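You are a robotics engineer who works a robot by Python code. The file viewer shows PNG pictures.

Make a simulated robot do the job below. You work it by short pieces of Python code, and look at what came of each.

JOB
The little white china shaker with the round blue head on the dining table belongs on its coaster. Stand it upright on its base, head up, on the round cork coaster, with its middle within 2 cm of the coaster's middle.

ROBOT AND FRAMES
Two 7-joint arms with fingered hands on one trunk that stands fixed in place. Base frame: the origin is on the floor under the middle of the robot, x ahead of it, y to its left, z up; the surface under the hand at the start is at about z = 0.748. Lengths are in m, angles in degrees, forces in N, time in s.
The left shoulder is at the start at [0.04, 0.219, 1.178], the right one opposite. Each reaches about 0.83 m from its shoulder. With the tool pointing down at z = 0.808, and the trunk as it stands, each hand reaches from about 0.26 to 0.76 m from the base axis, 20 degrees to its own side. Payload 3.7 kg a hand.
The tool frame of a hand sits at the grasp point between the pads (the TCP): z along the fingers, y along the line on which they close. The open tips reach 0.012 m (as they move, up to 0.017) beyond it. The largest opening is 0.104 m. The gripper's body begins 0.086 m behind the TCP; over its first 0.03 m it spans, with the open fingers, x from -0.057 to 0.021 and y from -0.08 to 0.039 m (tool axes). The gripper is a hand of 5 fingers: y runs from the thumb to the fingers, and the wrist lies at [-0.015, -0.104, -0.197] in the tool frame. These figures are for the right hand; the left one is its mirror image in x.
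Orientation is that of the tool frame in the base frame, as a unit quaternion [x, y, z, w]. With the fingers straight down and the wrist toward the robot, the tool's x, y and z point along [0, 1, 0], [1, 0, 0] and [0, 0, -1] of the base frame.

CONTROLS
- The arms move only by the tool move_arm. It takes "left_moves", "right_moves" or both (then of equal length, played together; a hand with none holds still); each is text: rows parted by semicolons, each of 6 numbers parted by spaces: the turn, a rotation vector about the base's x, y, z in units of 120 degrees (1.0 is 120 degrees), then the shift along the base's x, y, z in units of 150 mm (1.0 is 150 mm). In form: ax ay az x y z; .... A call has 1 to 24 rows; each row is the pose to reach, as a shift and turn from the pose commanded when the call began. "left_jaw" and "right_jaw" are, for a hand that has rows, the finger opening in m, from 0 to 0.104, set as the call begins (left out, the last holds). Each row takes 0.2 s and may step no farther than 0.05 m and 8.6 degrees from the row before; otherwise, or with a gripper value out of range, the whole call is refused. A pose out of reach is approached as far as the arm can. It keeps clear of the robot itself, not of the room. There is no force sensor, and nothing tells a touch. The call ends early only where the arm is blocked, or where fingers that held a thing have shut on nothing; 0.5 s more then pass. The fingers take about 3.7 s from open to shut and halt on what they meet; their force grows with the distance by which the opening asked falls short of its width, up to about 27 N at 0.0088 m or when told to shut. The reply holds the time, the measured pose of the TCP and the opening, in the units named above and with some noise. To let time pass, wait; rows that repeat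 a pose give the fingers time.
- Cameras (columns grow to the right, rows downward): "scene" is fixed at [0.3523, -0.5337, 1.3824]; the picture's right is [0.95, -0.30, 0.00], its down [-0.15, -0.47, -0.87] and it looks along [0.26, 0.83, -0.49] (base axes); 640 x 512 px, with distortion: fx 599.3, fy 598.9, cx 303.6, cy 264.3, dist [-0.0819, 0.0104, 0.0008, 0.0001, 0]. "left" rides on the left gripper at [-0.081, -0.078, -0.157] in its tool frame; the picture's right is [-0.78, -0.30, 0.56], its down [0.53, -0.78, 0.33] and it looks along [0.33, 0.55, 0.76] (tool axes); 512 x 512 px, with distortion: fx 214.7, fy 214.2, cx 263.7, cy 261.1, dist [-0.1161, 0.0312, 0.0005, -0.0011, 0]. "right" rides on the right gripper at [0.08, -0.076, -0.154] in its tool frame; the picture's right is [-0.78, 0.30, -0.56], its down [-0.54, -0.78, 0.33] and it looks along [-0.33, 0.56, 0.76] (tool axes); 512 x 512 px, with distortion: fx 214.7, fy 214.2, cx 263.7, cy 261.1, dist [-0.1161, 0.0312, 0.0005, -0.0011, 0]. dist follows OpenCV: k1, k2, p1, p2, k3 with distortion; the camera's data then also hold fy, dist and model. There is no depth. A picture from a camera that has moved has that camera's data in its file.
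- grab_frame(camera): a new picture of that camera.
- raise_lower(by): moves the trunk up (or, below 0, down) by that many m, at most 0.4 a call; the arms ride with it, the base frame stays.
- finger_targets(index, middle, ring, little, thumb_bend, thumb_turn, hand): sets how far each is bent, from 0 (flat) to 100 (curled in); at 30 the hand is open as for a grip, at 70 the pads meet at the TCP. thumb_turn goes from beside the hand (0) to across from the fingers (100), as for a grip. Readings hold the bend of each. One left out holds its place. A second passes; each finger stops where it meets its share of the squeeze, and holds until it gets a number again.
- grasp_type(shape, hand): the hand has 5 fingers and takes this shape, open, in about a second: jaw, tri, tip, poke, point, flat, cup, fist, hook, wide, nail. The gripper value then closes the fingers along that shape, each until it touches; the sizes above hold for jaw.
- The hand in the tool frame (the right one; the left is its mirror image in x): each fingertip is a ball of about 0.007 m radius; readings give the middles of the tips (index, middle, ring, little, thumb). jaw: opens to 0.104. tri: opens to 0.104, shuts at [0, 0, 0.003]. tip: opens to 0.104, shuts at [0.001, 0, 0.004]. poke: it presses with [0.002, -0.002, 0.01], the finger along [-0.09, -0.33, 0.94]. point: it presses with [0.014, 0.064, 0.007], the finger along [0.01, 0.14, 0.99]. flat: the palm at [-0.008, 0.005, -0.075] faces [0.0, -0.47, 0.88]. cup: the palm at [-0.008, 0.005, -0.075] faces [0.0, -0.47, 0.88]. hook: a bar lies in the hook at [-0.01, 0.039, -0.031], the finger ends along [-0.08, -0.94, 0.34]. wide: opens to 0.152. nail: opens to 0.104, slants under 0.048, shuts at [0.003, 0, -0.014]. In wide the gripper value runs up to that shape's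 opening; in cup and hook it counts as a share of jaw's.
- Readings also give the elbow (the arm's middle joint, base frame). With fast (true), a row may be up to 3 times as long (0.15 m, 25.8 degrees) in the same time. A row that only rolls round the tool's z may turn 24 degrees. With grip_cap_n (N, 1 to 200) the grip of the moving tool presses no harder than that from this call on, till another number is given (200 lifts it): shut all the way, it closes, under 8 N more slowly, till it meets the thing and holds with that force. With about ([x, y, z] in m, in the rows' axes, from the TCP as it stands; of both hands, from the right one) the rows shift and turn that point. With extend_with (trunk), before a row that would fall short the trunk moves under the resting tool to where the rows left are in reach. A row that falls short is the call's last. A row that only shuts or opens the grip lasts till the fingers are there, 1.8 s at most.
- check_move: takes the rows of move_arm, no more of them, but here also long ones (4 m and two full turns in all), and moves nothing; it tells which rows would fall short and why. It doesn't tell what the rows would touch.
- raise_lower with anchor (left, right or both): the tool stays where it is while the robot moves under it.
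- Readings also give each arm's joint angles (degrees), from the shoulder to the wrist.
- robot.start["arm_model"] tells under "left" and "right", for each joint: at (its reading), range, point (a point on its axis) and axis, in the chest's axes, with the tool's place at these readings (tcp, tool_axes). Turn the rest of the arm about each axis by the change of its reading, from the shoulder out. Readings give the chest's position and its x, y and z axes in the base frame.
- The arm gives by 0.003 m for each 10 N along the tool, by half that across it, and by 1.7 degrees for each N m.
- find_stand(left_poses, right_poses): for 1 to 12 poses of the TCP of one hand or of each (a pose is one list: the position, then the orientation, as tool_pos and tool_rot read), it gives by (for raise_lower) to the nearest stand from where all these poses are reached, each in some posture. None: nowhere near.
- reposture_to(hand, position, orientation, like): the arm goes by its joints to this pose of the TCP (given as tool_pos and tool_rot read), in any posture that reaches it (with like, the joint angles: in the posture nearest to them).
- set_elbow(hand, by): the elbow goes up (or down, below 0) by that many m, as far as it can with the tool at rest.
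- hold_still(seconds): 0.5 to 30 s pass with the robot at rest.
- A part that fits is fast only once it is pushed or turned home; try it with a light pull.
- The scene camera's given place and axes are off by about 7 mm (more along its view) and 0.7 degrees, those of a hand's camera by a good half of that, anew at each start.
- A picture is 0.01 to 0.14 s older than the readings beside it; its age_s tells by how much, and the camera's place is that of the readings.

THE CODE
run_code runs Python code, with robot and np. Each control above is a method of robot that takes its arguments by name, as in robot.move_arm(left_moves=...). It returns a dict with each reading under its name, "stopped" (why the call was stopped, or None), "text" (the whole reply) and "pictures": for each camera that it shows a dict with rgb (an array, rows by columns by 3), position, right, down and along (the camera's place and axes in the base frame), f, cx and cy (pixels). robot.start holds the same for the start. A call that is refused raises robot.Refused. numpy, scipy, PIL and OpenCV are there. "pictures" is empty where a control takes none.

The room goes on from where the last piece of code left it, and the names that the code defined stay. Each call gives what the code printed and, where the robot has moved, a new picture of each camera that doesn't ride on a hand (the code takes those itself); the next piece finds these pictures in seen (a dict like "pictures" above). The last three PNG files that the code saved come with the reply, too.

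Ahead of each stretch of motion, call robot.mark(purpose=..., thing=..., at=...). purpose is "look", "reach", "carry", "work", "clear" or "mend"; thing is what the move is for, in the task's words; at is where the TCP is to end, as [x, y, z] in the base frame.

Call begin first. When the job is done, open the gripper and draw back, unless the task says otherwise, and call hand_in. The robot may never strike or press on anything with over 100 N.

Request:
begin()

```text
The code runs in /workdir/runs/start0.
clock: 0.0
left_tool_pos: [0.4738, 0.3725, 1.1395]
left_tool_rot: [0.707, 0.707, -0.001, 0.0]
left_grip_width: 0.1039
left_shape: jaw
left_bend: [30.0, 30.0, 30.0, 30.0, 30.0, 97.0]
left_fingertips: [[-0.0056, 0.0577, 0.0028], [0.0117, 0.0596, 0.0043], [0.0282, 0.0601, 0.0001], [0.0429, 0.0562, -0.0183], [0.0004, -0.0594, 0.0017]]
left_joint angles: [-17.9, 114.4, 30.9, 106.1, 97.0, -61.1, 31.5]
left_elbow: [0.1012, 0.5041, 1.3081]
right_tool_pos: [0.5053, -0.1431, 1.1958]
right_tool_rot: [0.708, 0.707, 0.0, -0.001]
right_grip_width: 0.1039
right_shape: jaw
right_bend: [30.0, 30.0, 30.0, 30.0, 30.0, 97.0]
right_fingertips: [[0.0056, 0.058, 0.0034], [-0.0108, 0.059, 0.0036], [-0.0284, 0.059, 0.0], [-0.0434, 0.0568, -0.0194], [0.0008, -0.0591, 0.0015]]
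right_joint angles: [120.0, 39.4, -89.4, 100.3, -96.0, 87.2, -118.9]
right_elbow: [0.2644, -0.4044, 1.3094]
trunk travel left (down, up): [-0.415, 0.056]
chest position: [0.003, 0.0009, 1.1825]
chest axes: [[1.0, 0.0, -0.0018], [0.0, 1.0, -0.0009], [0.0018, 0.0009, 1.0]]
at 0 s; pictures: scene
```

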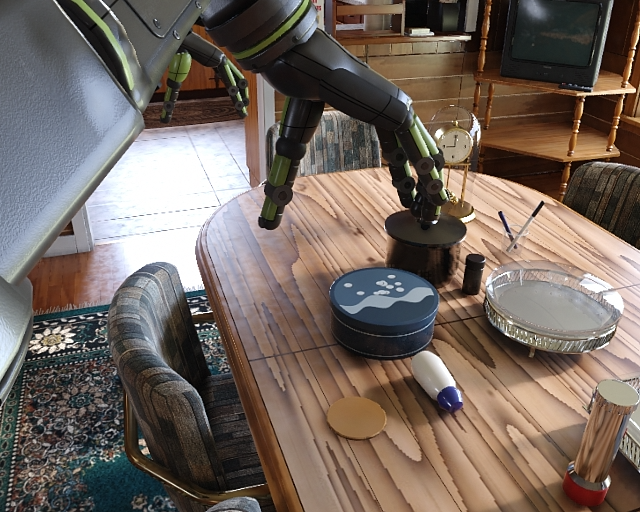

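```python
import cv2, json
from PIL import Image
print(robot.start.keys())
print(robot.start['arm_model'])
P={}
for c in ['scene','left','right']:
    r=robot.grab_frame(camera=c)
    p=r['pictures'][c]; P[c]=p
    print(c,{k:v for k,v in p.items() if k!='rgb'})
Image.fromarray(P['left']['rgb']).resize((1024,1024),Image.LANCZOS).save('l.png')
Image.fromarray(P['right']['rgb']).resize((1024,1024),Image.LANCZOS).save('r.png')
Image.fromarray(P['scene']['rgb'][320:460,310:490]).resize((1260,980),Image.BICUBIC).save('s.png')
```

```text
dict_keys(['stopped', 'text', 'clock', 'left_tool_pos', 'left_tool_rot', 'left_grip_width', 'left_shape', 'left_bend', 'left_fingertips', 'left_joint angles', 'left_elbow', 'right_tool_pos', 'right_tool_rot', 'right_grip_width', 'right_shape', 'right_bend', 'right_fingertips', 'right_joint angles', 'right_elbow', 'trunk travel left (down, up)', 'chest position', 'chest axes', 'pictures', 'arm_model'])
{'left': {'at': [-17.94, 114.41, 30.9, 106.13, 97.0, -61.09, 31.52], 'range': [[-66.0, 170.0], [-23.0, 147.0], [-147.0, 147.0], [2.0, 144.0], [-164.0, 164.0], [-115.0, 115.0], [-172.0, 172.0]], 'point': [[0.0379, 0.1495, -0.0042], [0.0379, 0.2181, -0.0041], [0.0499, 0.3047, 0.0334], [0.0973, 0.5025, 0.1246], [0.1881, 0.476, 0.1393], [0.3648, 0.3851, 0.1523], [0.398, 0.3851, 0.1084]], 'axis': [[0.0, -1.0, -0.0009], [0.9519, 0.0003, -0.3064], [-0.1266, -0.9102, -0.3942], [0.2494, 0.3555, -0.9008], [-0.8871, 0.4569, -0.0653], [-0.4159, -0.8526, -0.3163], [-0.6041, -0.001, 0.7969]], 'slides': [False, False, False, False, False, False, False], 'tcp': [0.4698, 0.3703, -0.0447], 'tool_axes': [[-0.0008, 1.0, 0.0006], [1.0, 0.0008, 0.0029], [0.0029, 0.0006, -1.0]]}, 'right': {'at': [120.03, 39.36, -89.37, 100.31, -96.01, 87.22, -118.93], 'range': [[-66.0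, 170.0], [-23.0, 147.0], [-147.0, 147.0], [2.0, 144.0], [-164.0, 164.0], [-115.0, 115.0], [-172.0, 172.0]], 'point': [[0.0379, -0.1517, -0.0045], [0.0379, -0.2202, -0.0045], [0.1015, -0.2806, 0.0323], [0.2608, -0.406, 0.125], [0.3148, -0.3339, 0.1576], [0.3973, -0.1599, 0.2081], [0.4305, -0.1599, 0.1643]], 'axis': [[0.0, -1.0, -0.0009], [0.5021, 0.0008, -0.8648], [0.6687, -0.6346, 0.3876], [-0.5081, -0.0093, 0.8613], [0.4145, 0.8739, 0.254], [-0.6977, 0.4844, -0.5278], [0.6037, 0.0008, -0.7972]], 'slides': [False, False, False, False, False, False, False], 'tcp': [0.5022, -0.1447, 0.0112], 'tool_axes': [[0.0001, 1.0, 0.001], [1.0, -0.0001, 0.0024], [0.0024, 0.001, -1.0]]}}
scene {'position': array([ 0.3523, -0.5337,  1.3824]), 'right': array([ 0.9535, -0.3015,  0.    ]), 'down': array([-0.1471, -0.4651, -0.873 ]), 'along': array([ 0.2632,  0.8323, -0.4878]), 'f': 599.3, 'cx': 303.6, 'cy': 264.3, 'fy': 598.9, 'dist': array([-0.0819,  0.0104,  0.0008,  0.0001,  0.    ]), 'model': 'radial', 'age_s': 0.083}
left {'position': array([0.3943, 0.2908, 1.297 ]), 'right': array([-0.2963, -0.777 , -0.5553]), 'down': array([-0.7771,  0.5342, -0.3328]), 'along': array([ 0.5552,  0.3329, -0.7622]), 'f': 214.7, 'cx': 263.7, 'cy': 261.1, 'fy': 214.2, 'dist': array([-0.1161,  0.0312,  0.0005, -0.0011,  0.    ]), 'model': 'radial', 'age_s': 0.042}
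right {'position': array([ 0.4313, -0.0603,  1.3525]), 'right': array([ 0.2967, -0.7761,  0.5564]), 'down': array([-0.7773, -0.5348, -0.3314]), 'along': array([ 0.5548, -0.3342, -0.762 ]), 'f': 214.7, 'cx': 263.7, 'cy': 261.1, 'fy': 214.2, 'dist': array([-0.1161,  0.0312,  0.0005, -0.0011,  0.    ]), 'model': 'radial', 'age_s': 0.047}
at 0 s; pictures: l.png, r.png, s.png
```

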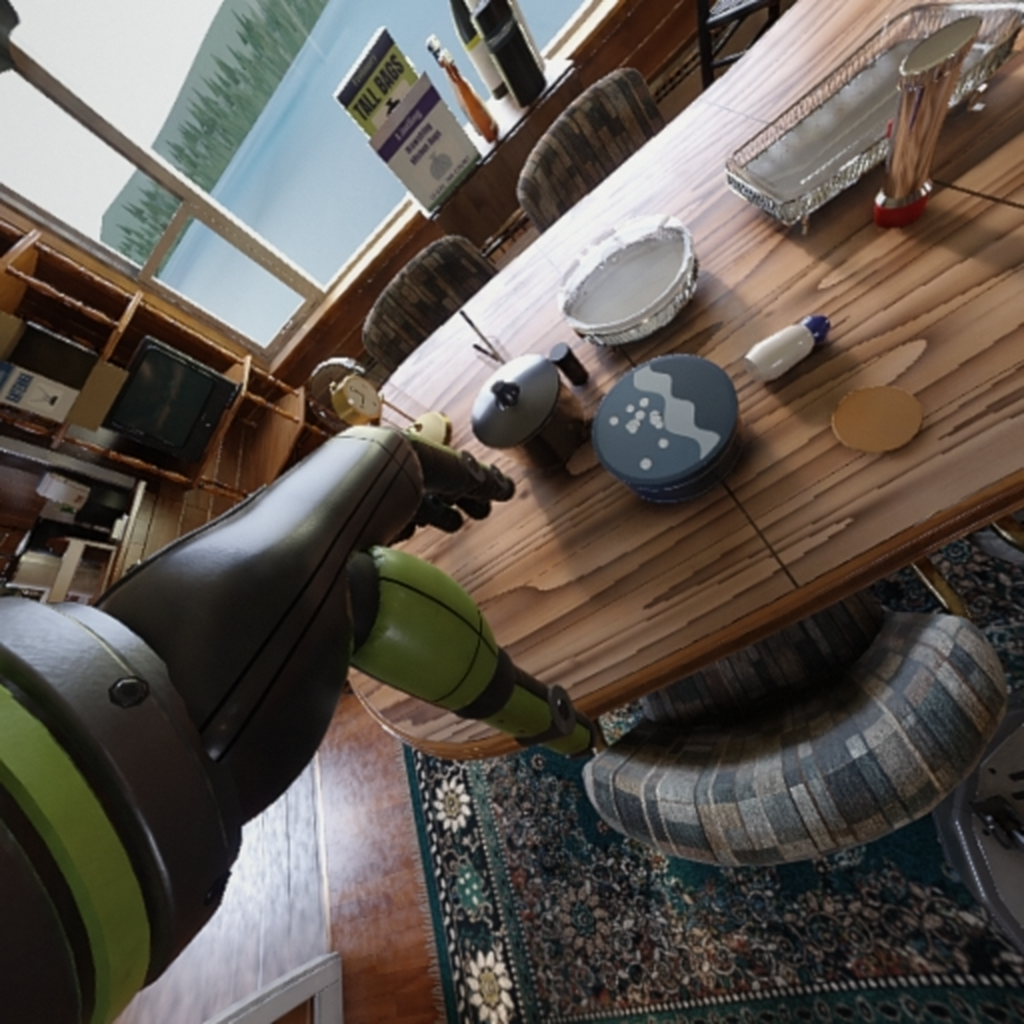

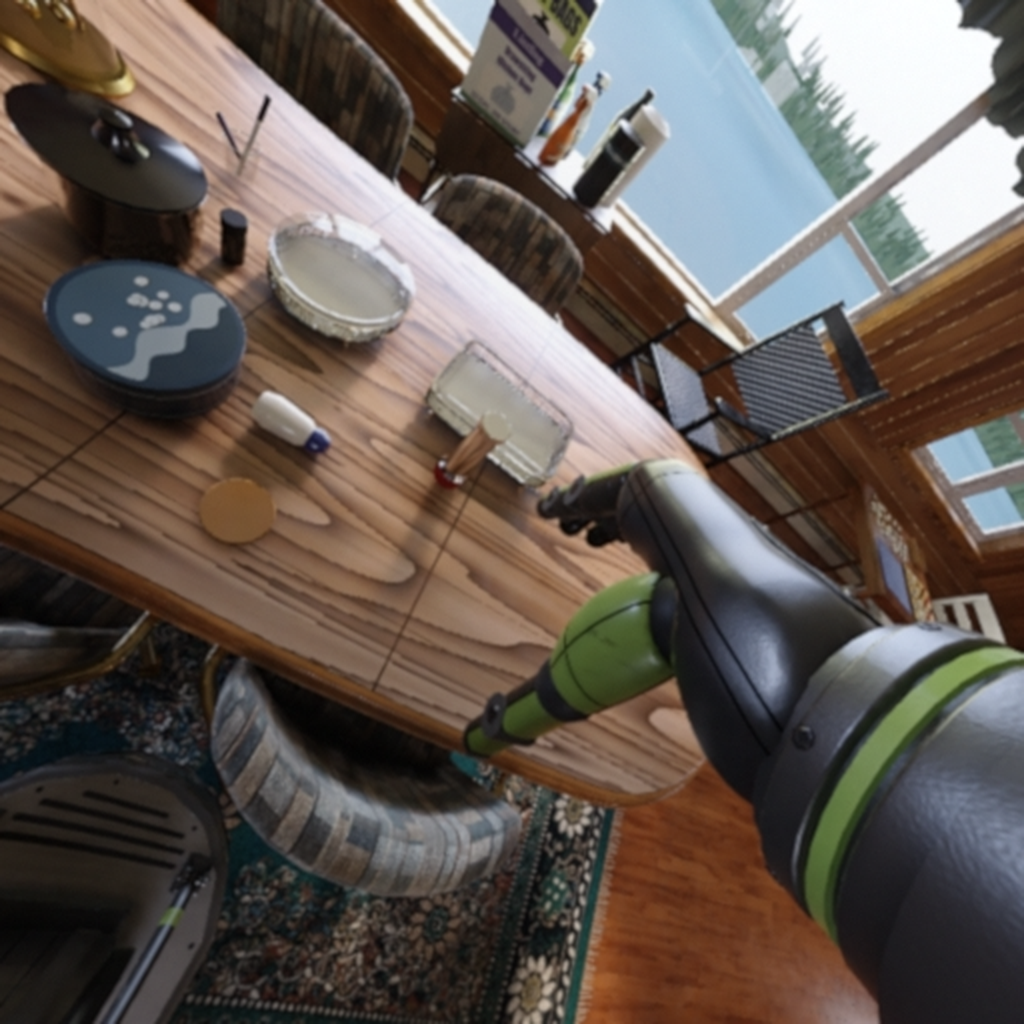

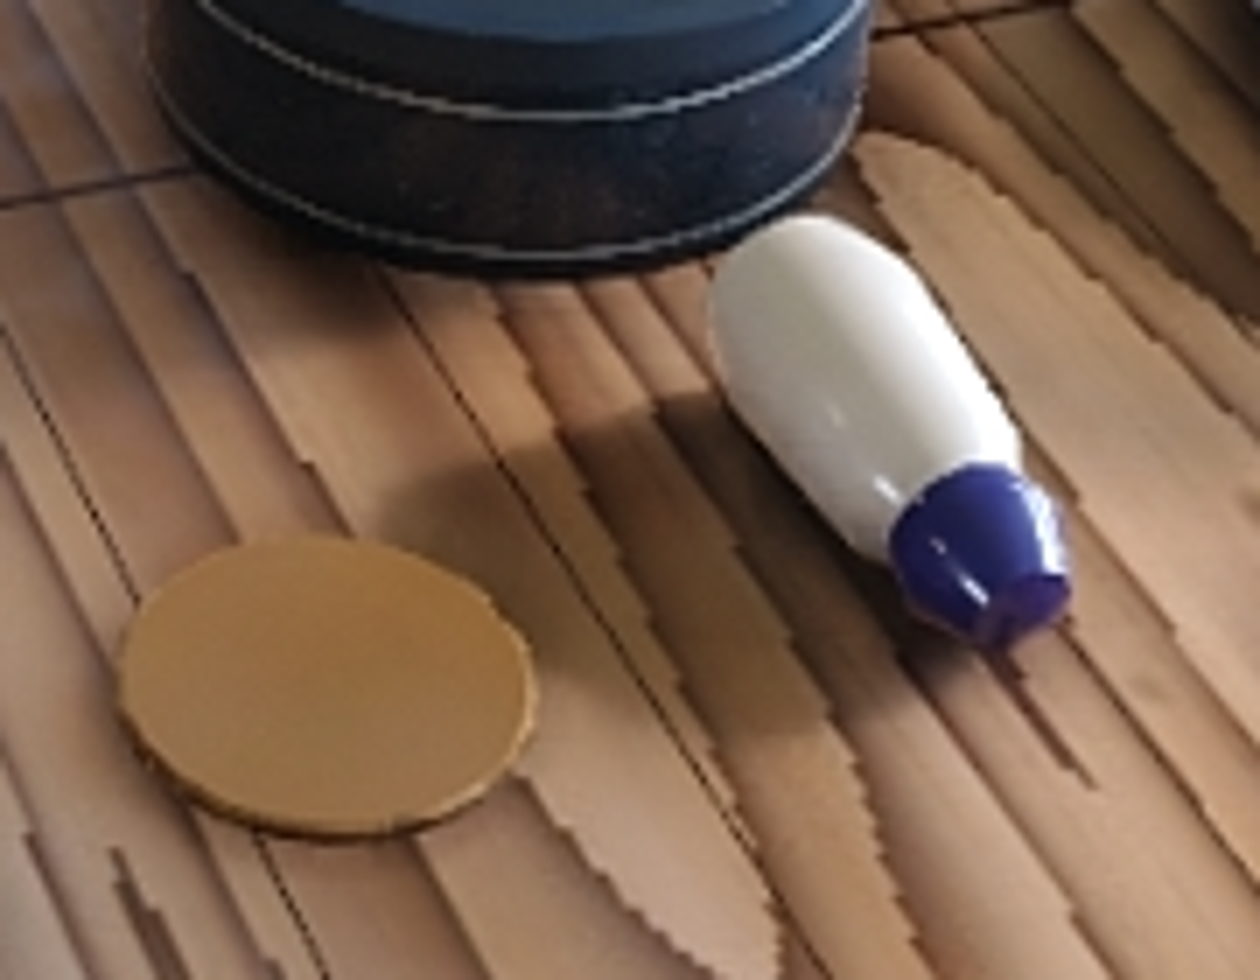

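```python
from scipy.spatial.transform import Rotation as R, Slerp
def K(p): return np.array([[p['f'],0,p['cx']],[0,p['fy'],p['cy']],[0,0,1]])
def CR(p): return np.stack([p['right'],p['down'],p['along']],1)
def ray(p,u,v):
    n=cv2.undistortPointsIter(np.array([[[u,v]]],float),K(p),np.array(p['dist']),None,None,(3,100,1e-9))[0,0]
    d=CR(p)@np.array([n[0],n[1],1]); return np.array(p['position']),d/np.linalg.norm(d)
def onz(p,u,v,z):
    o,d=ray(p,u,v); return o+d*(z-o[2])/d[2]
def proj(p,X):
    X=np.atleast_2d(X).astype(float); c=(X-p['position'])@CR(p)
    return cv2.projectPoints(c,np.zeros(3),np.zeros(3),K(p),np.array(p['dist']))[0][:,0]
def tri(obs):
    A=np.zeros((3,3));b=np.zeros(3);rs=[]
    for p,u,v in obs:
        o,d=ray(p,u,v);M=np.eye(3)-np.outer(d,d);A+=M;b+=M@o;rs.append((o,M))
    X=np.linalg.solve(A,b); return X,[round(np.linalg.norm(M@(X-o)),4) for o,M in rs]
def crop(p,u0,v0,u1,v1,s,name):
    im=Image.fromarray(p['rgb'][v0:v1,u0:u1]).resize(((u1-u0)*s,(v1-v0)*s),Image.BICUBIC); im.save(name)
def avg(c,n=6):
    ps=[robot.grab_frame(camera=c)['pictures'][c] for i in range(n)]
    p=dict(ps[0]); p['rgb']=np.mean([q['rgb'] for q in ps],0).round().astype(np.uint8)
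    for k in ['position','right','down','along']: p[k]=np.mean([q[k] for q in ps],0)
    return p
np.set_printoptions(precision=4,suppress=True)
P={c:avg(c) for c in P}
S,L,Rr=P['scene'],P['left'],P['right']
print('coaster',tri([(S,356.3,417.2),(L,438.3,209.3),(Rr,118.3,255)]))
print('head',tri([(S,450,399),(L,408,164),(Rr,158.3,220)]))
for p,u,v in [(S,356.3,417.2),(L,438.3,209.3),(Rr,118.3,255)]: print(onz(p,u,v,.753))
crop(L,350,140,470,240,10,'l.png');crop(Rr,85,180,185,280,10,'r.png')
Image.fromarray(S['rgb']).resize((1280,1024),Image.BICUBIC).save('s.png')
```

```text
coaster (array([0.6217, 0.0627, 0.7619]), [np.float64(0.0013), np.float64(0.0017), np.float64(0.0027)])
head (array([0.7603, 0.0375, 0.7818]), [np.float64(0.001), np.float64(0.0036), np.float64(0.0031)])
[0.6262 0.0731 0.753 ]
[0.6267 0.0602 0.753 ]
[0.623  0.0621 0.753 ]
at 0 s; pictures: l.png, r.png, s.png
```

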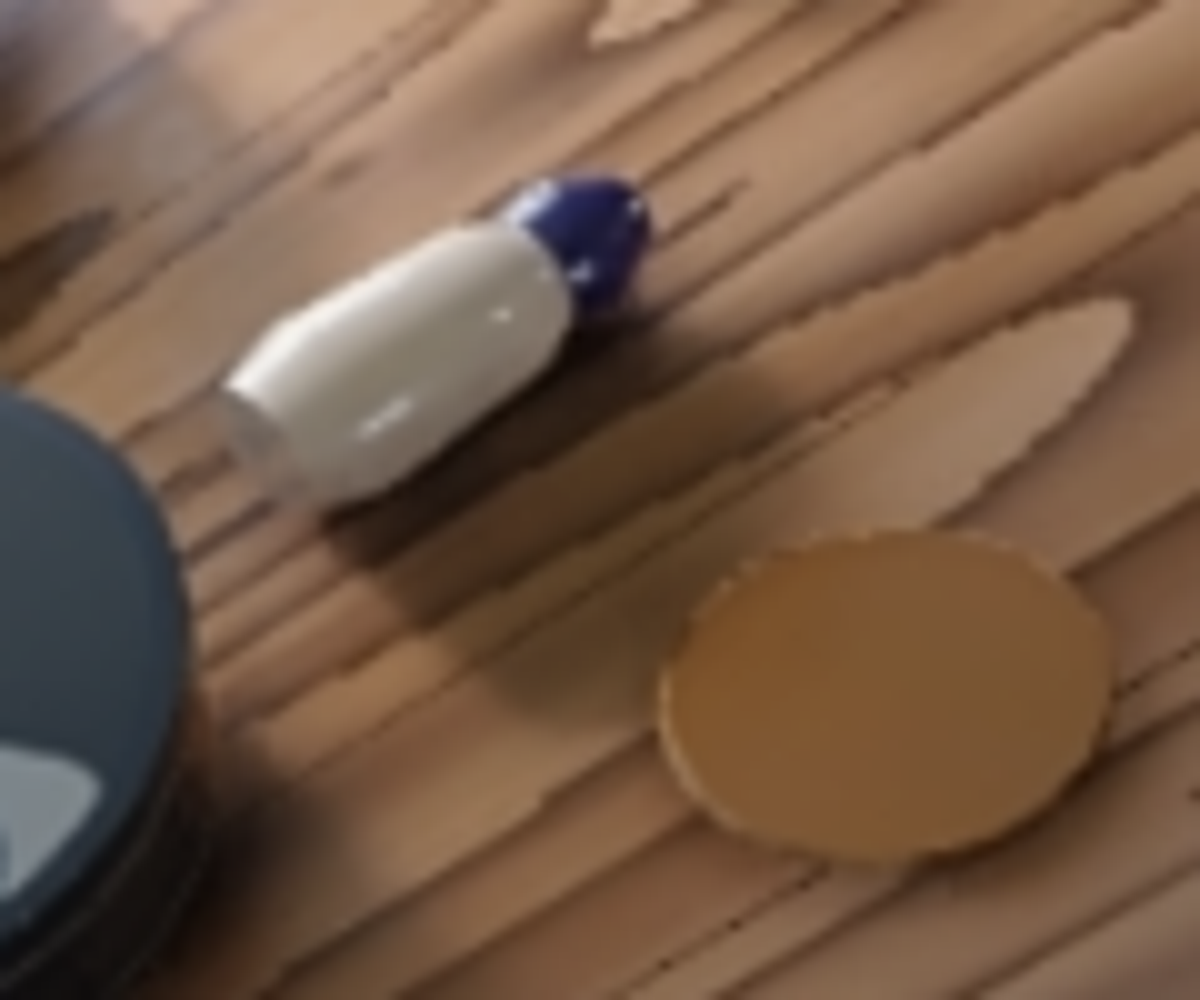

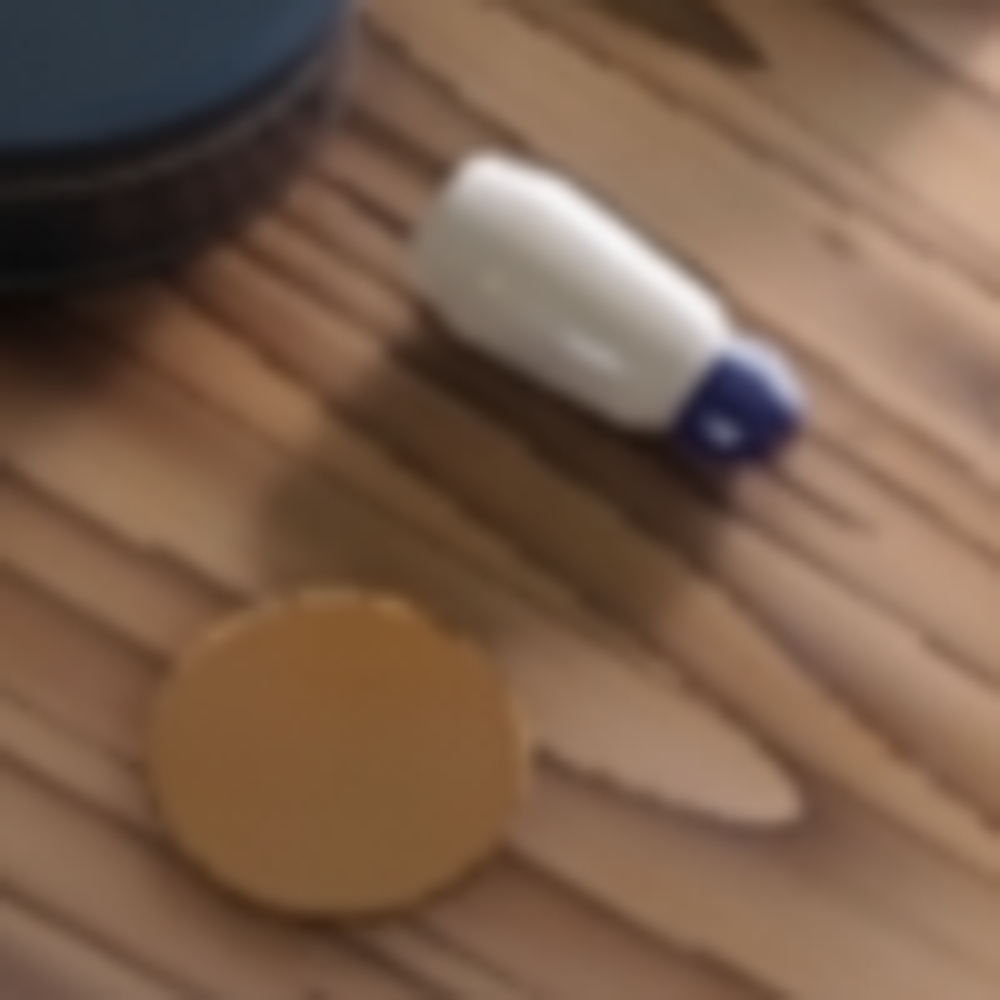

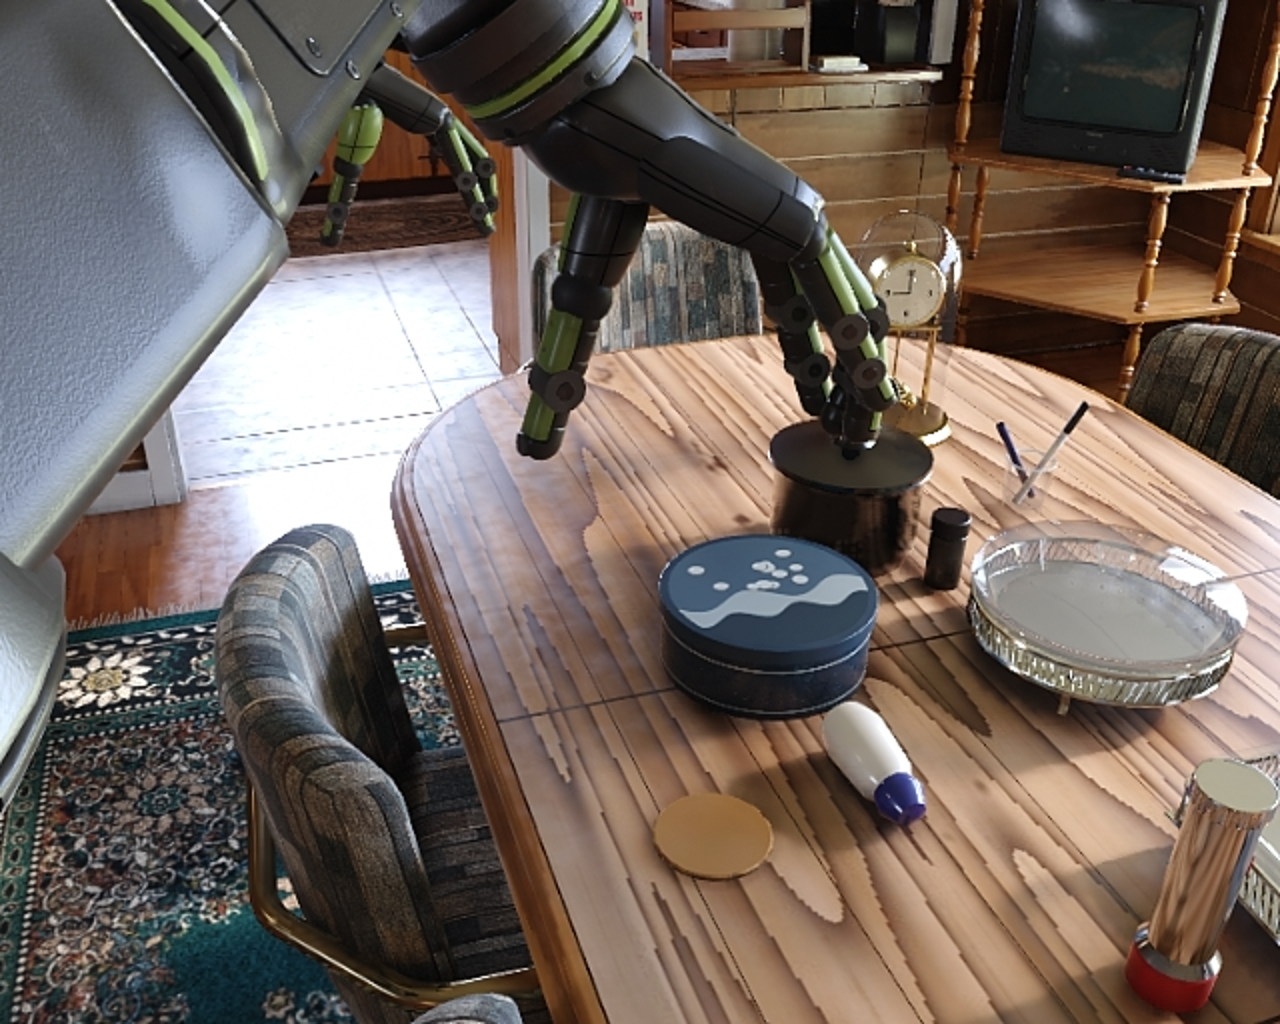

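```python
def rect(p,z=.748,x0=.45,x1=1.05,y0=-.3,y1=.5,res=.001):
    xs=np.arange(x1,x0,-res); ys=np.arange(y1,y0,-res)
    X,Y=np.meshgrid(xs,ys,indexing='ij')
    uv=proj2(p,np.stack([X.ravel(),Y.ravel(),np.full(X.size,z)],1)).astype(np.float32)
    return cv2.remap(p['rgb'],uv[:,0].reshape(X.shape),uv[:,1].reshape(X.shape),cv2.INTER_CUBIC)
def proj2(p,X):
    c=(np.atleast_2d(X)-p['position'])@CR(p); x=c[:,0]/c[:,2];y=c[:,1]/c[:,2]
    k1,k2,p1,p2,k3=p['dist'];r2=x*x+y*y;g=1+k1*r2+k2*r2*r2
    return np.stack([p['f']*(x*g+2*p1*x*y+p2*(r2+2*x*x))+p['cx'],p['fy']*(y*g+p1*(r2+2*y*y)+2*p2*x*y)+p['cy']],1)
proj=proj2
RI={c:rect(P[c]) for c in P}
for c in RI: Image.fromarray(RI[c]).resize((1200,900),Image.BICUBIC).save(c[0]+'.png')
```

```text
at 0 s; pictures: s.png, l.png, r.png
```

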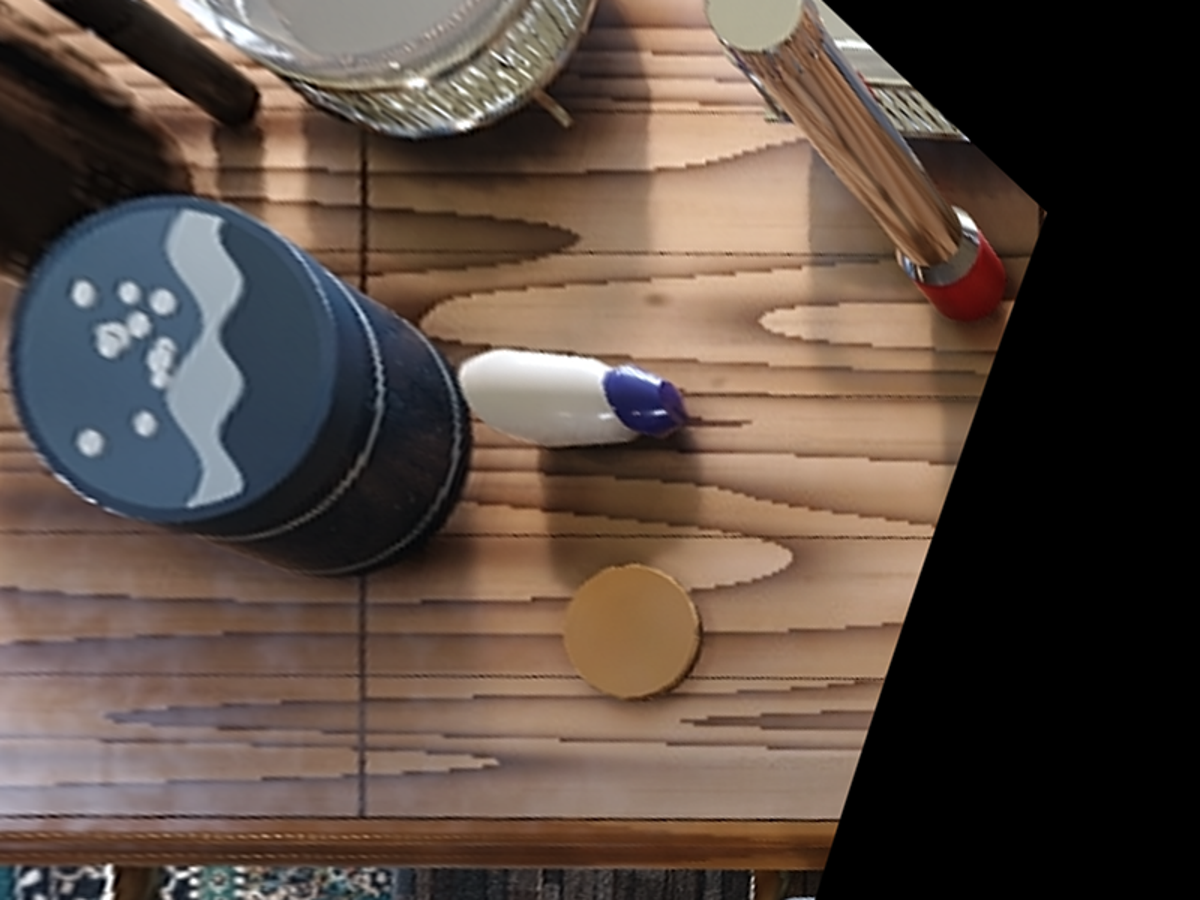

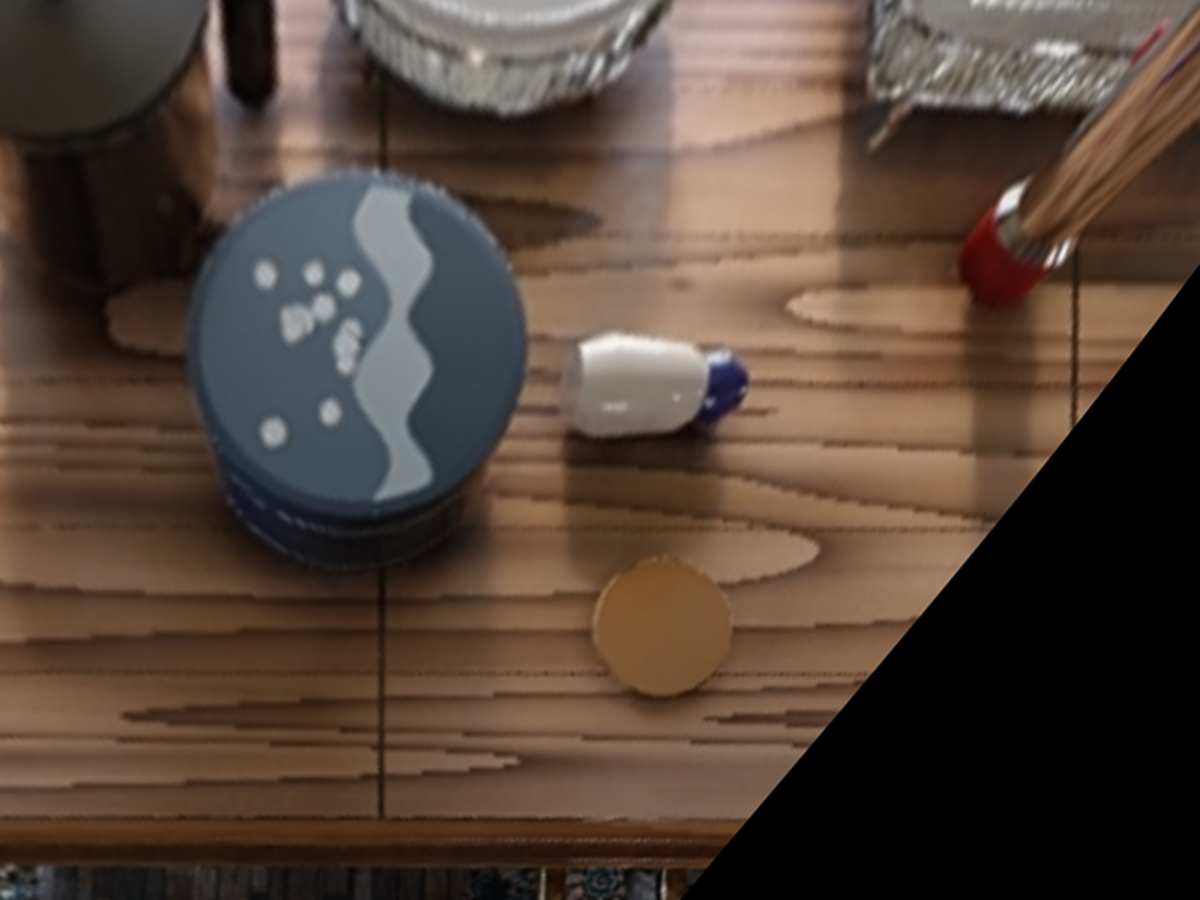

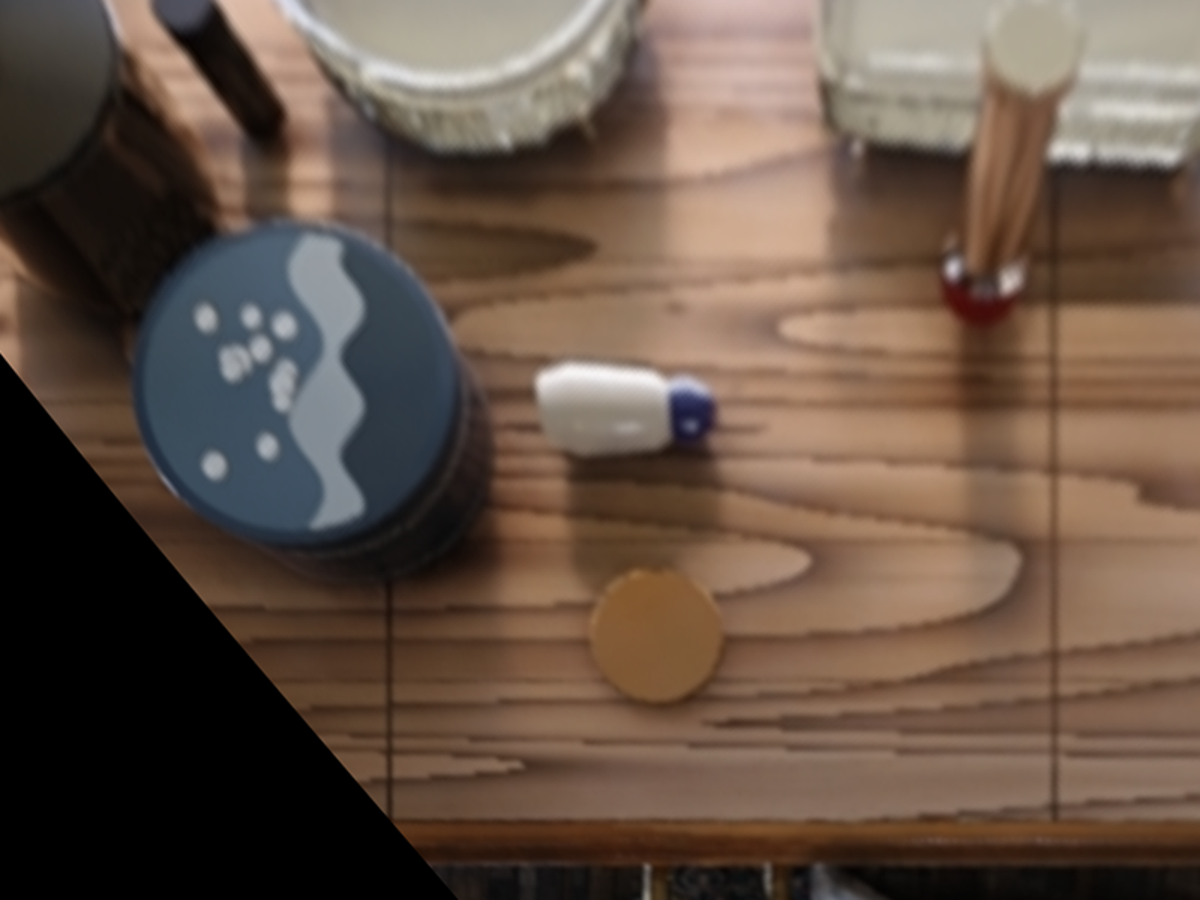

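```python
from scipy.optimize import least_squares
def r2p(p,a,b): return proj(p,np.array([1.05-((b+.5)/1.5-.5)*.001,.5-((a+.5)/1.5-.5)*.001,.748]))[0]
F=[[(793,556),(820,549),(812,561)],[(760,320),(785,305),(777,327)],[(579,238),(601,219),(597,245)],[(498,763),(521,762),(524,766)],[(362,817),(381,818),(390,820)],[(682,721),(704,719),(703,724)],[(750,423),(777,411),(766,428)],
 [(90,442),(273,432),(214,465)],[(145,423),(330,411),(267,446)],[(83,293),(265,273),(206,318)],[(163,301),(348,282),(285,325)],[(631,631),(662,626),(656,635)]]
cams=[S,L,Rr]
UV=[[r2p(p,*ab) for p,ab in zip(cams,f)] for f in F]
def adj(p,d):
    q=dict(p);M=R.from_rotvec(d[3:]).as_matrix();q['position']=p['position']+d[:3]
    for k in['right','down','along']:q[k]=M@p[k]
    return q
X0=np.array([tri([(p,*uv) for p,uv in zip(cams,f)])[0] for f in UV]);print(X0)
def res(x):
    d=x[:18].reshape(3,6);zt=x[18];X=x[19:].reshape(-1,3);r=[]
    for i,p in enumerate(cams):
        q=adj(p,d[i]);r+=list(((proj(q,X)-np.array([f[i] for f in UV]))/.5).ravel())
        s=1 if i==0 else .55
        r+=list(d[i,:3]/(.0045*s))+list(d[i,3:]/np.radians(.45*s))
    r+=list((X[:7,2]-zt)/.0003)+[(zt-.748)/.003]
    return r
sol=least_squares(res,np.r_[np.zeros(18),.748,X0.ravel()],x_scale=.001)
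print(sol.cost,sol.x[:18].reshape(3,6),sol.x[18],sol.x[19:].reshape(-1,3))
S2,L2,R2=[adj(p,d) for p,d in zip(cams,sol.x[:18].reshape(3,6))]
def c2p(a,b,u0,v0,s): return (u0+(a+.5)/s-.5,v0+(b+.5)/s-.5)
# silhouette points
silS=[c2p(a,b,310,320,7) for a,b in [(800,213),(750,230),(712,275),(708,320),(730,395),(790,475),(850,545),(850,225),(905,262),(960,345),(1015,432),(1060,515),(1072,590),(1040,630),(990,648),(920,612),(892,560)]]
silL=[c2p(a,b,350,140,10) for a,b in [(225,385),(275,322),(360,275),(455,228),(535,183),(600,175),(645,200),(650,245),(615,305),(555,355),(460,430),(375,495),(310,505),(235,450)]]
silR=[c2p(a,b,85,180,10) for a,b in [(480,155),(555,175),(640,240),(715,305),(775,350),(806,410),(770,460),(705,468),(630,428),(540,385),(455,335),(412,270),(430,210)]]
def shape(x):
    b=x[:3];a=np.array([np.sin(x[3])*np.cos(x[4]),-np.cos(x[3])*np.cos(x[4]),np.sin(x[4])])
    return b,a,np.r_[0,x[5:10]],x[10:16]
def rings(b,a,hs,rs,n=48):
    e1=np.cross(a,[.3,.1,1]);e1/=np.linalg.norm(e1);e2=np.cross(a,e1);t=np.linspace(0,2*np.pi,n,endpoint=False)
    return [b+h*a+r*(np.outer(np.cos(t),e1)+np.outer(np.sin(t),e2)) for h,r in zip(hs,rs)]
from scipy.spatial import ConvexHull
def sd(p,rg,pts):
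    U=[proj(p,g) for g in rg];pts=np.array(pts);D=[]
    for i in range(len(U)-1):
        E=ConvexHull(np.r_[U[i],U[i+1]]).equations;D.append((pts@E[:,:2].T+E[:,2]).max(1))
    return np.min(D,0)
x0=np.array([.77,.125,.775,0,-.05,.02,.066,.076,.088,.102,.019,.026,.022,.015,.02,.011])
def res2(x):
    rg=rings(*shape(x))
    return np.r_[sd(S2,rg,silS)/.5,sd(L2,rg,silL)/.4,sd(R2,rg,silR)/.4,(x-x0)[5:]/.004]
so=least_squares(res2,x0,x_scale=.001);print(so.cost,so.x);xs=so.x
def overlay(p,rg,box,s,name,pts=[]):
    u0,v0,u1,v1=box
    im=np.array(Image.fromarray(p['rgb'][v0:v1,u0:u1]).resize(((u1-u0)*s,(v1-v0)*s),Image.BICUBIC))
    for g in rg: cv2.polylines(im,[((proj(p,g)-[u0,v0]+.5)*s).astype(np.int32)],True,(255,0,0),1)
    for X in pts: cv2.circle(im,tuple(int(k) for k in (proj(p,X)[0]-[u0,v0]+.5)*s),4,(0,255,255),-1)
    Image.fromarray(im).save(name)
rg=rings(*shape(xs))
overlay(S2,rg,(380,330,490,430),8,'s.png');overlay(L2,rg,(360,145,430,205),12,'l.png');overlay(R2,rg,(110,185,180,240),12,'r.png')
```

```text
[[ 0.6738 -0.0395  0.7606]
 [ 0.8297 -0.0163  0.7597]
 [ 0.8845  0.1028  0.7592]
 [ 0.5385  0.1526  0.758 ]
 [ 0.5032  0.2436  0.7552]
 [ 0.5662  0.0335  0.7582]
 [ 0.7615 -0.0103  0.7608]
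 [ 0.7038  0.3107  0.8283]
 [ 0.7146  0.2787  0.8291]
 [ 0.7904  0.3151  0.8292]
 [ 0.7856  0.2684  0.8295]
 [ 0.6239  0.0633  0.7625]]
16.783751973263087 [[-0.0028 -0.0029  0.001  -0.0048 -0.0046  0.0014]
 [ 0.0026 -0.0004 -0.0072  0.0041  0.0064  0.0031]
 [-0.0017  0.0013  0.0056  0.0065 -0.0016  0.0002]] 0.749871447440039 [[ 0.6777 -0.0358  0.7499]
 [ 0.8354 -0.0125  0.7498]
 [ 0.89    0.108   0.7499]
 [ 0.5394  0.158   0.7499]
 [ 0.5032  0.2485  0.7498]
 [ 0.5678  0.0378  0.7498]
 [ 0.7666 -0.0064  0.7499]
 [ 0.7049  0.3161  0.8238]
 [ 0.7161  0.2843  0.824 ]
 [ 0.7924  0.3209  0.8241]
 [ 0.7879  0.2741  0.8241]
 [ 0.6261  0.068   0.7537]]
10.649839946040354 [ 0.7622  0.1347  0.7798  0.0463 -0.1016  0.0178  0.0671  0.079   0.0903
  0.1072  0.0185  0.0257  0.0229  0.0163  0.0197  0.012 ]
at 0 s; pictures: s.png, l.png, r.png
```

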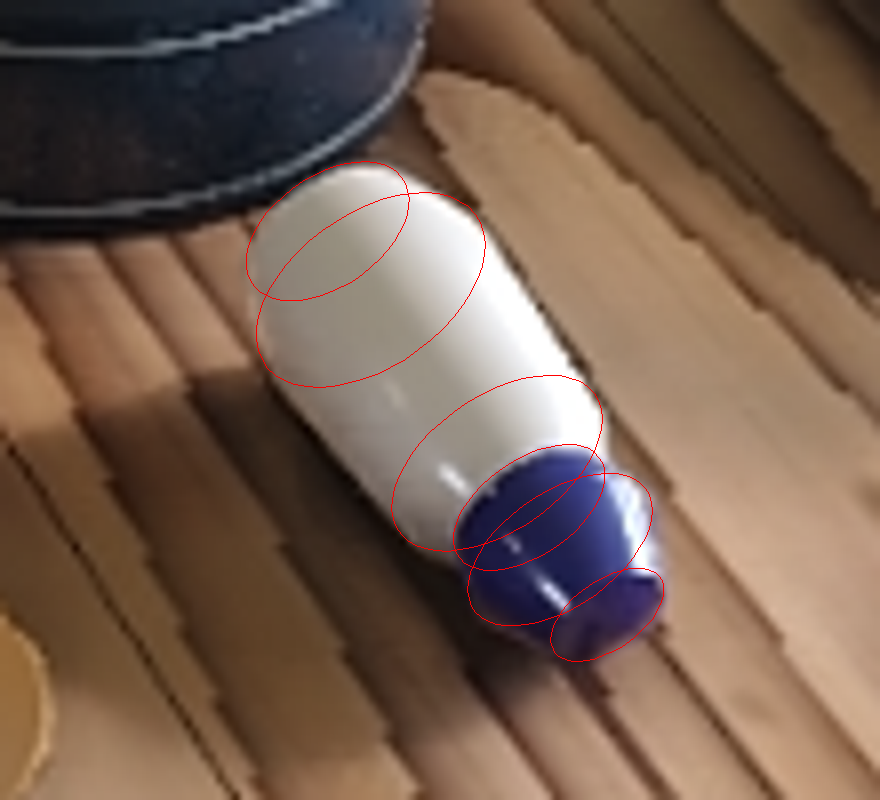

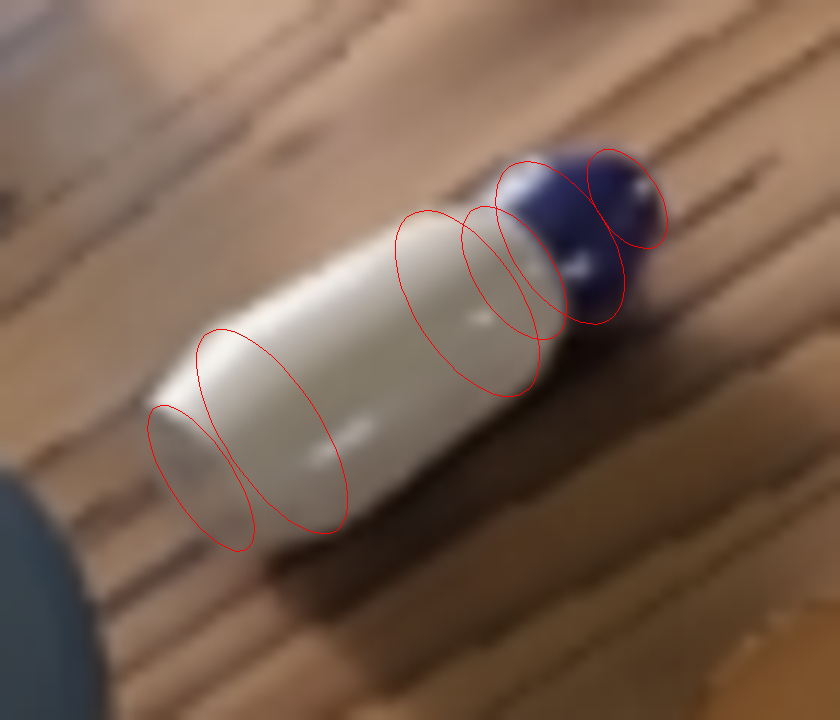

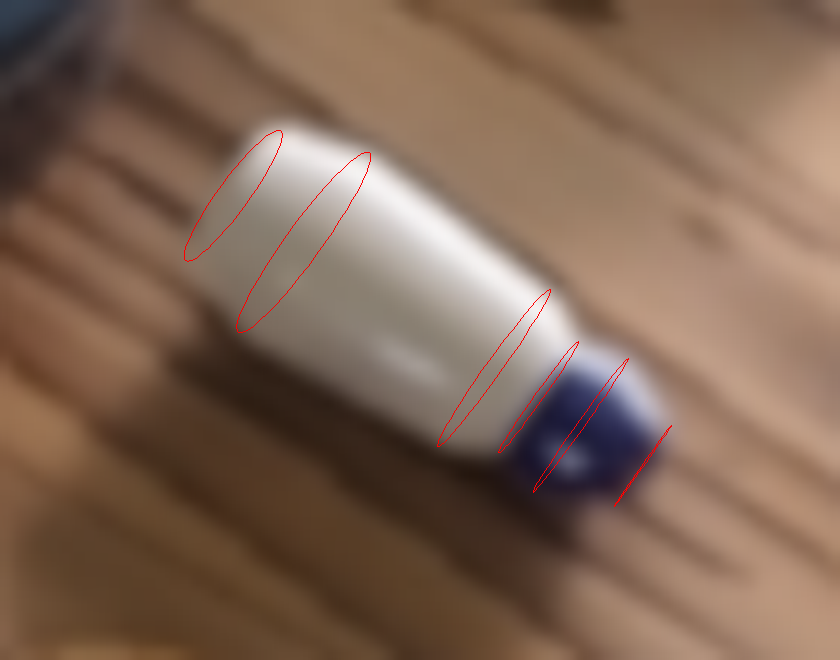

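```python
rowsI=[]
for z in [.76,.82,.88]:
    rowsI.append(np.concatenate([rect(p,z,.15,.55,-.6,.7,.002) for p in (S2,L2,R2)],0))
im=np.concatenate(rowsI,1); im=(255*(im/255.)**.7).astype(np.uint8)
Image.fromarray(im).save('s.png')
AM=robot.start['arm_model']
for h in AM:
    p=np.array(AM[h]['point']);print(h,np.linalg.norm(p[3]-p[1]),np.linalg.norm(p[5]-p[3]))
def fk(h,q):
    m=AM[h];Rm=np.eye(3);t=np.zeros(3);pts=[]
    for i in range(7):
        p=np.array(m['point'][i]);a=np.array(m['axis'][i]);a/=np.linalg.norm(a)
        pts.append(Rm@p+t)
        Q=R.from_rotvec(a*np.radians(q[i]-m['at'][i])).as_matrix()
        t=t+Rm@(p-Q@p);Rm=Rm@Q
    return Rm@np.array(m['tcp'])+t,Rm@np.array(m['tool_axes']).T,np.array(pts)
for e in [2,10,20,30,40,50]:
    q=list(AM['left']['at']);q[3]=e;pts=fk('left',q)[2];print(e,np.linalg.norm(pts[5]-pts[1]))
R0=R.from_matrix(np.array([[0,1,0],[1,0,0],[0,0,-1.]]))
def gR(a,b,c): # lean toward head, pitch about shaker axis, twist about tool z
    return R.from_euler('z',2.6,degrees=True)*R.from_euler('y',-b,degrees=True)*R.from_euler('z',c,degrees=True)*R.from_euler('x',a,degrees=True)*R0
G=np.array([.7646,.082,.774])
for h,sg in [('left',1),('right',-1)]:
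  for a in [15,25,35,45]:
    for b,c in [(15,3),(15,10),(20,10)]:
        Q=gR(a,b,-sg*c);T=G-Q.apply([0,0,.005]);w=T+Q.apply([.015*sg,-.104,-.197])
        r=robot.find_stand(**{h+'_poses':[list(T)+list(Q.as_quat())]})
        print(h,a,b,c,w,round(np.hypot(w[0]-.041,w[1]-.219*sg),3),r['text'][:80])
```

```text
left 0.3177662820376007 0.2934387499973376
right 0.31776768243482534 0.2934332462417986
2 0.6104930959711611
10 0.6110639408053518
20 0.6075987364715044
30 0.5995168551983928
40 0.5868801147149606
50 0.5697852076264709
left 15 15 3 [0.6125 0.0428 0.9388] 0.598 by: None
left 15 15 10 [0.6089 0.0557 0.938 ] 0.591 by: None
left 15 20 10 [0.5952 0.0551 0.9237] 0.578 by: -0.3
left 25 15 3 [0.6148 0.0089 0.9291] 0.611 by: None
left 25 15 10 [0.6072 0.0222 0.9272] 0.599 by: None
left 25 20 10 [0.5944 0.0216 0.9127] 0.588 by: None
left 35 15 3 [ 0.6186 -0.0227  0.9139] 0.626 by: None
left 35 15 10 [ 0.6072 -0.0092  0.911 ] 0.61 by: None
left 35 20 10 [ 0.5959 -0.0097  0.8964] 0.6 by: None
left 45 15 3 [ 0.6238 -0.0511  0.8935] 0.642 by: None
left 45 15 10 [ 0.609  -0.0373  0.8898] 0.623 by: None
left 45 20 10 [ 0.5996 -0.0378  0.8753] 0.615 by: None
right 15 15 3 [0.6216 0.0033 0.9327] 0.622 by: None
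right 15 15 10 [ 0.6313 -0.008   0.9352] 0.627 by: None
right 15 20 10 [ 0.6178 -0.0086  0.9226] 0.614 by: None
right 25 15 3 [ 0.6284 -0.0286  0.9192] 0.618 by: None
right 25 15 10 [ 0.6419 -0.0392  0.9227] 0.627 by: None
right 25 20 10 [ 0.6294 -0.0398  0.9109] 0.615 by: None
right 35 15 3 [ 0.6364 -0.0574  0.9004] 0.617 by: None
right 35 15 10 [ 0.6532 -0.0675  0.9048] 0.631 by: None
right 35 20 10 [ 0.6423 -0.068   0.894 ] 0.62 by: None
right 45 15 3 [ 0.6451 -0.0823  0.8769] 0.619 by: None
right 45 15 10 [ 0.665  -0.0919  0.8821] 0.637 by: None
right 45 20 10 [ 0.656  -0.0923  0.8723] 0.628 by: None
at 0 s; pictures: scene, s.png
```

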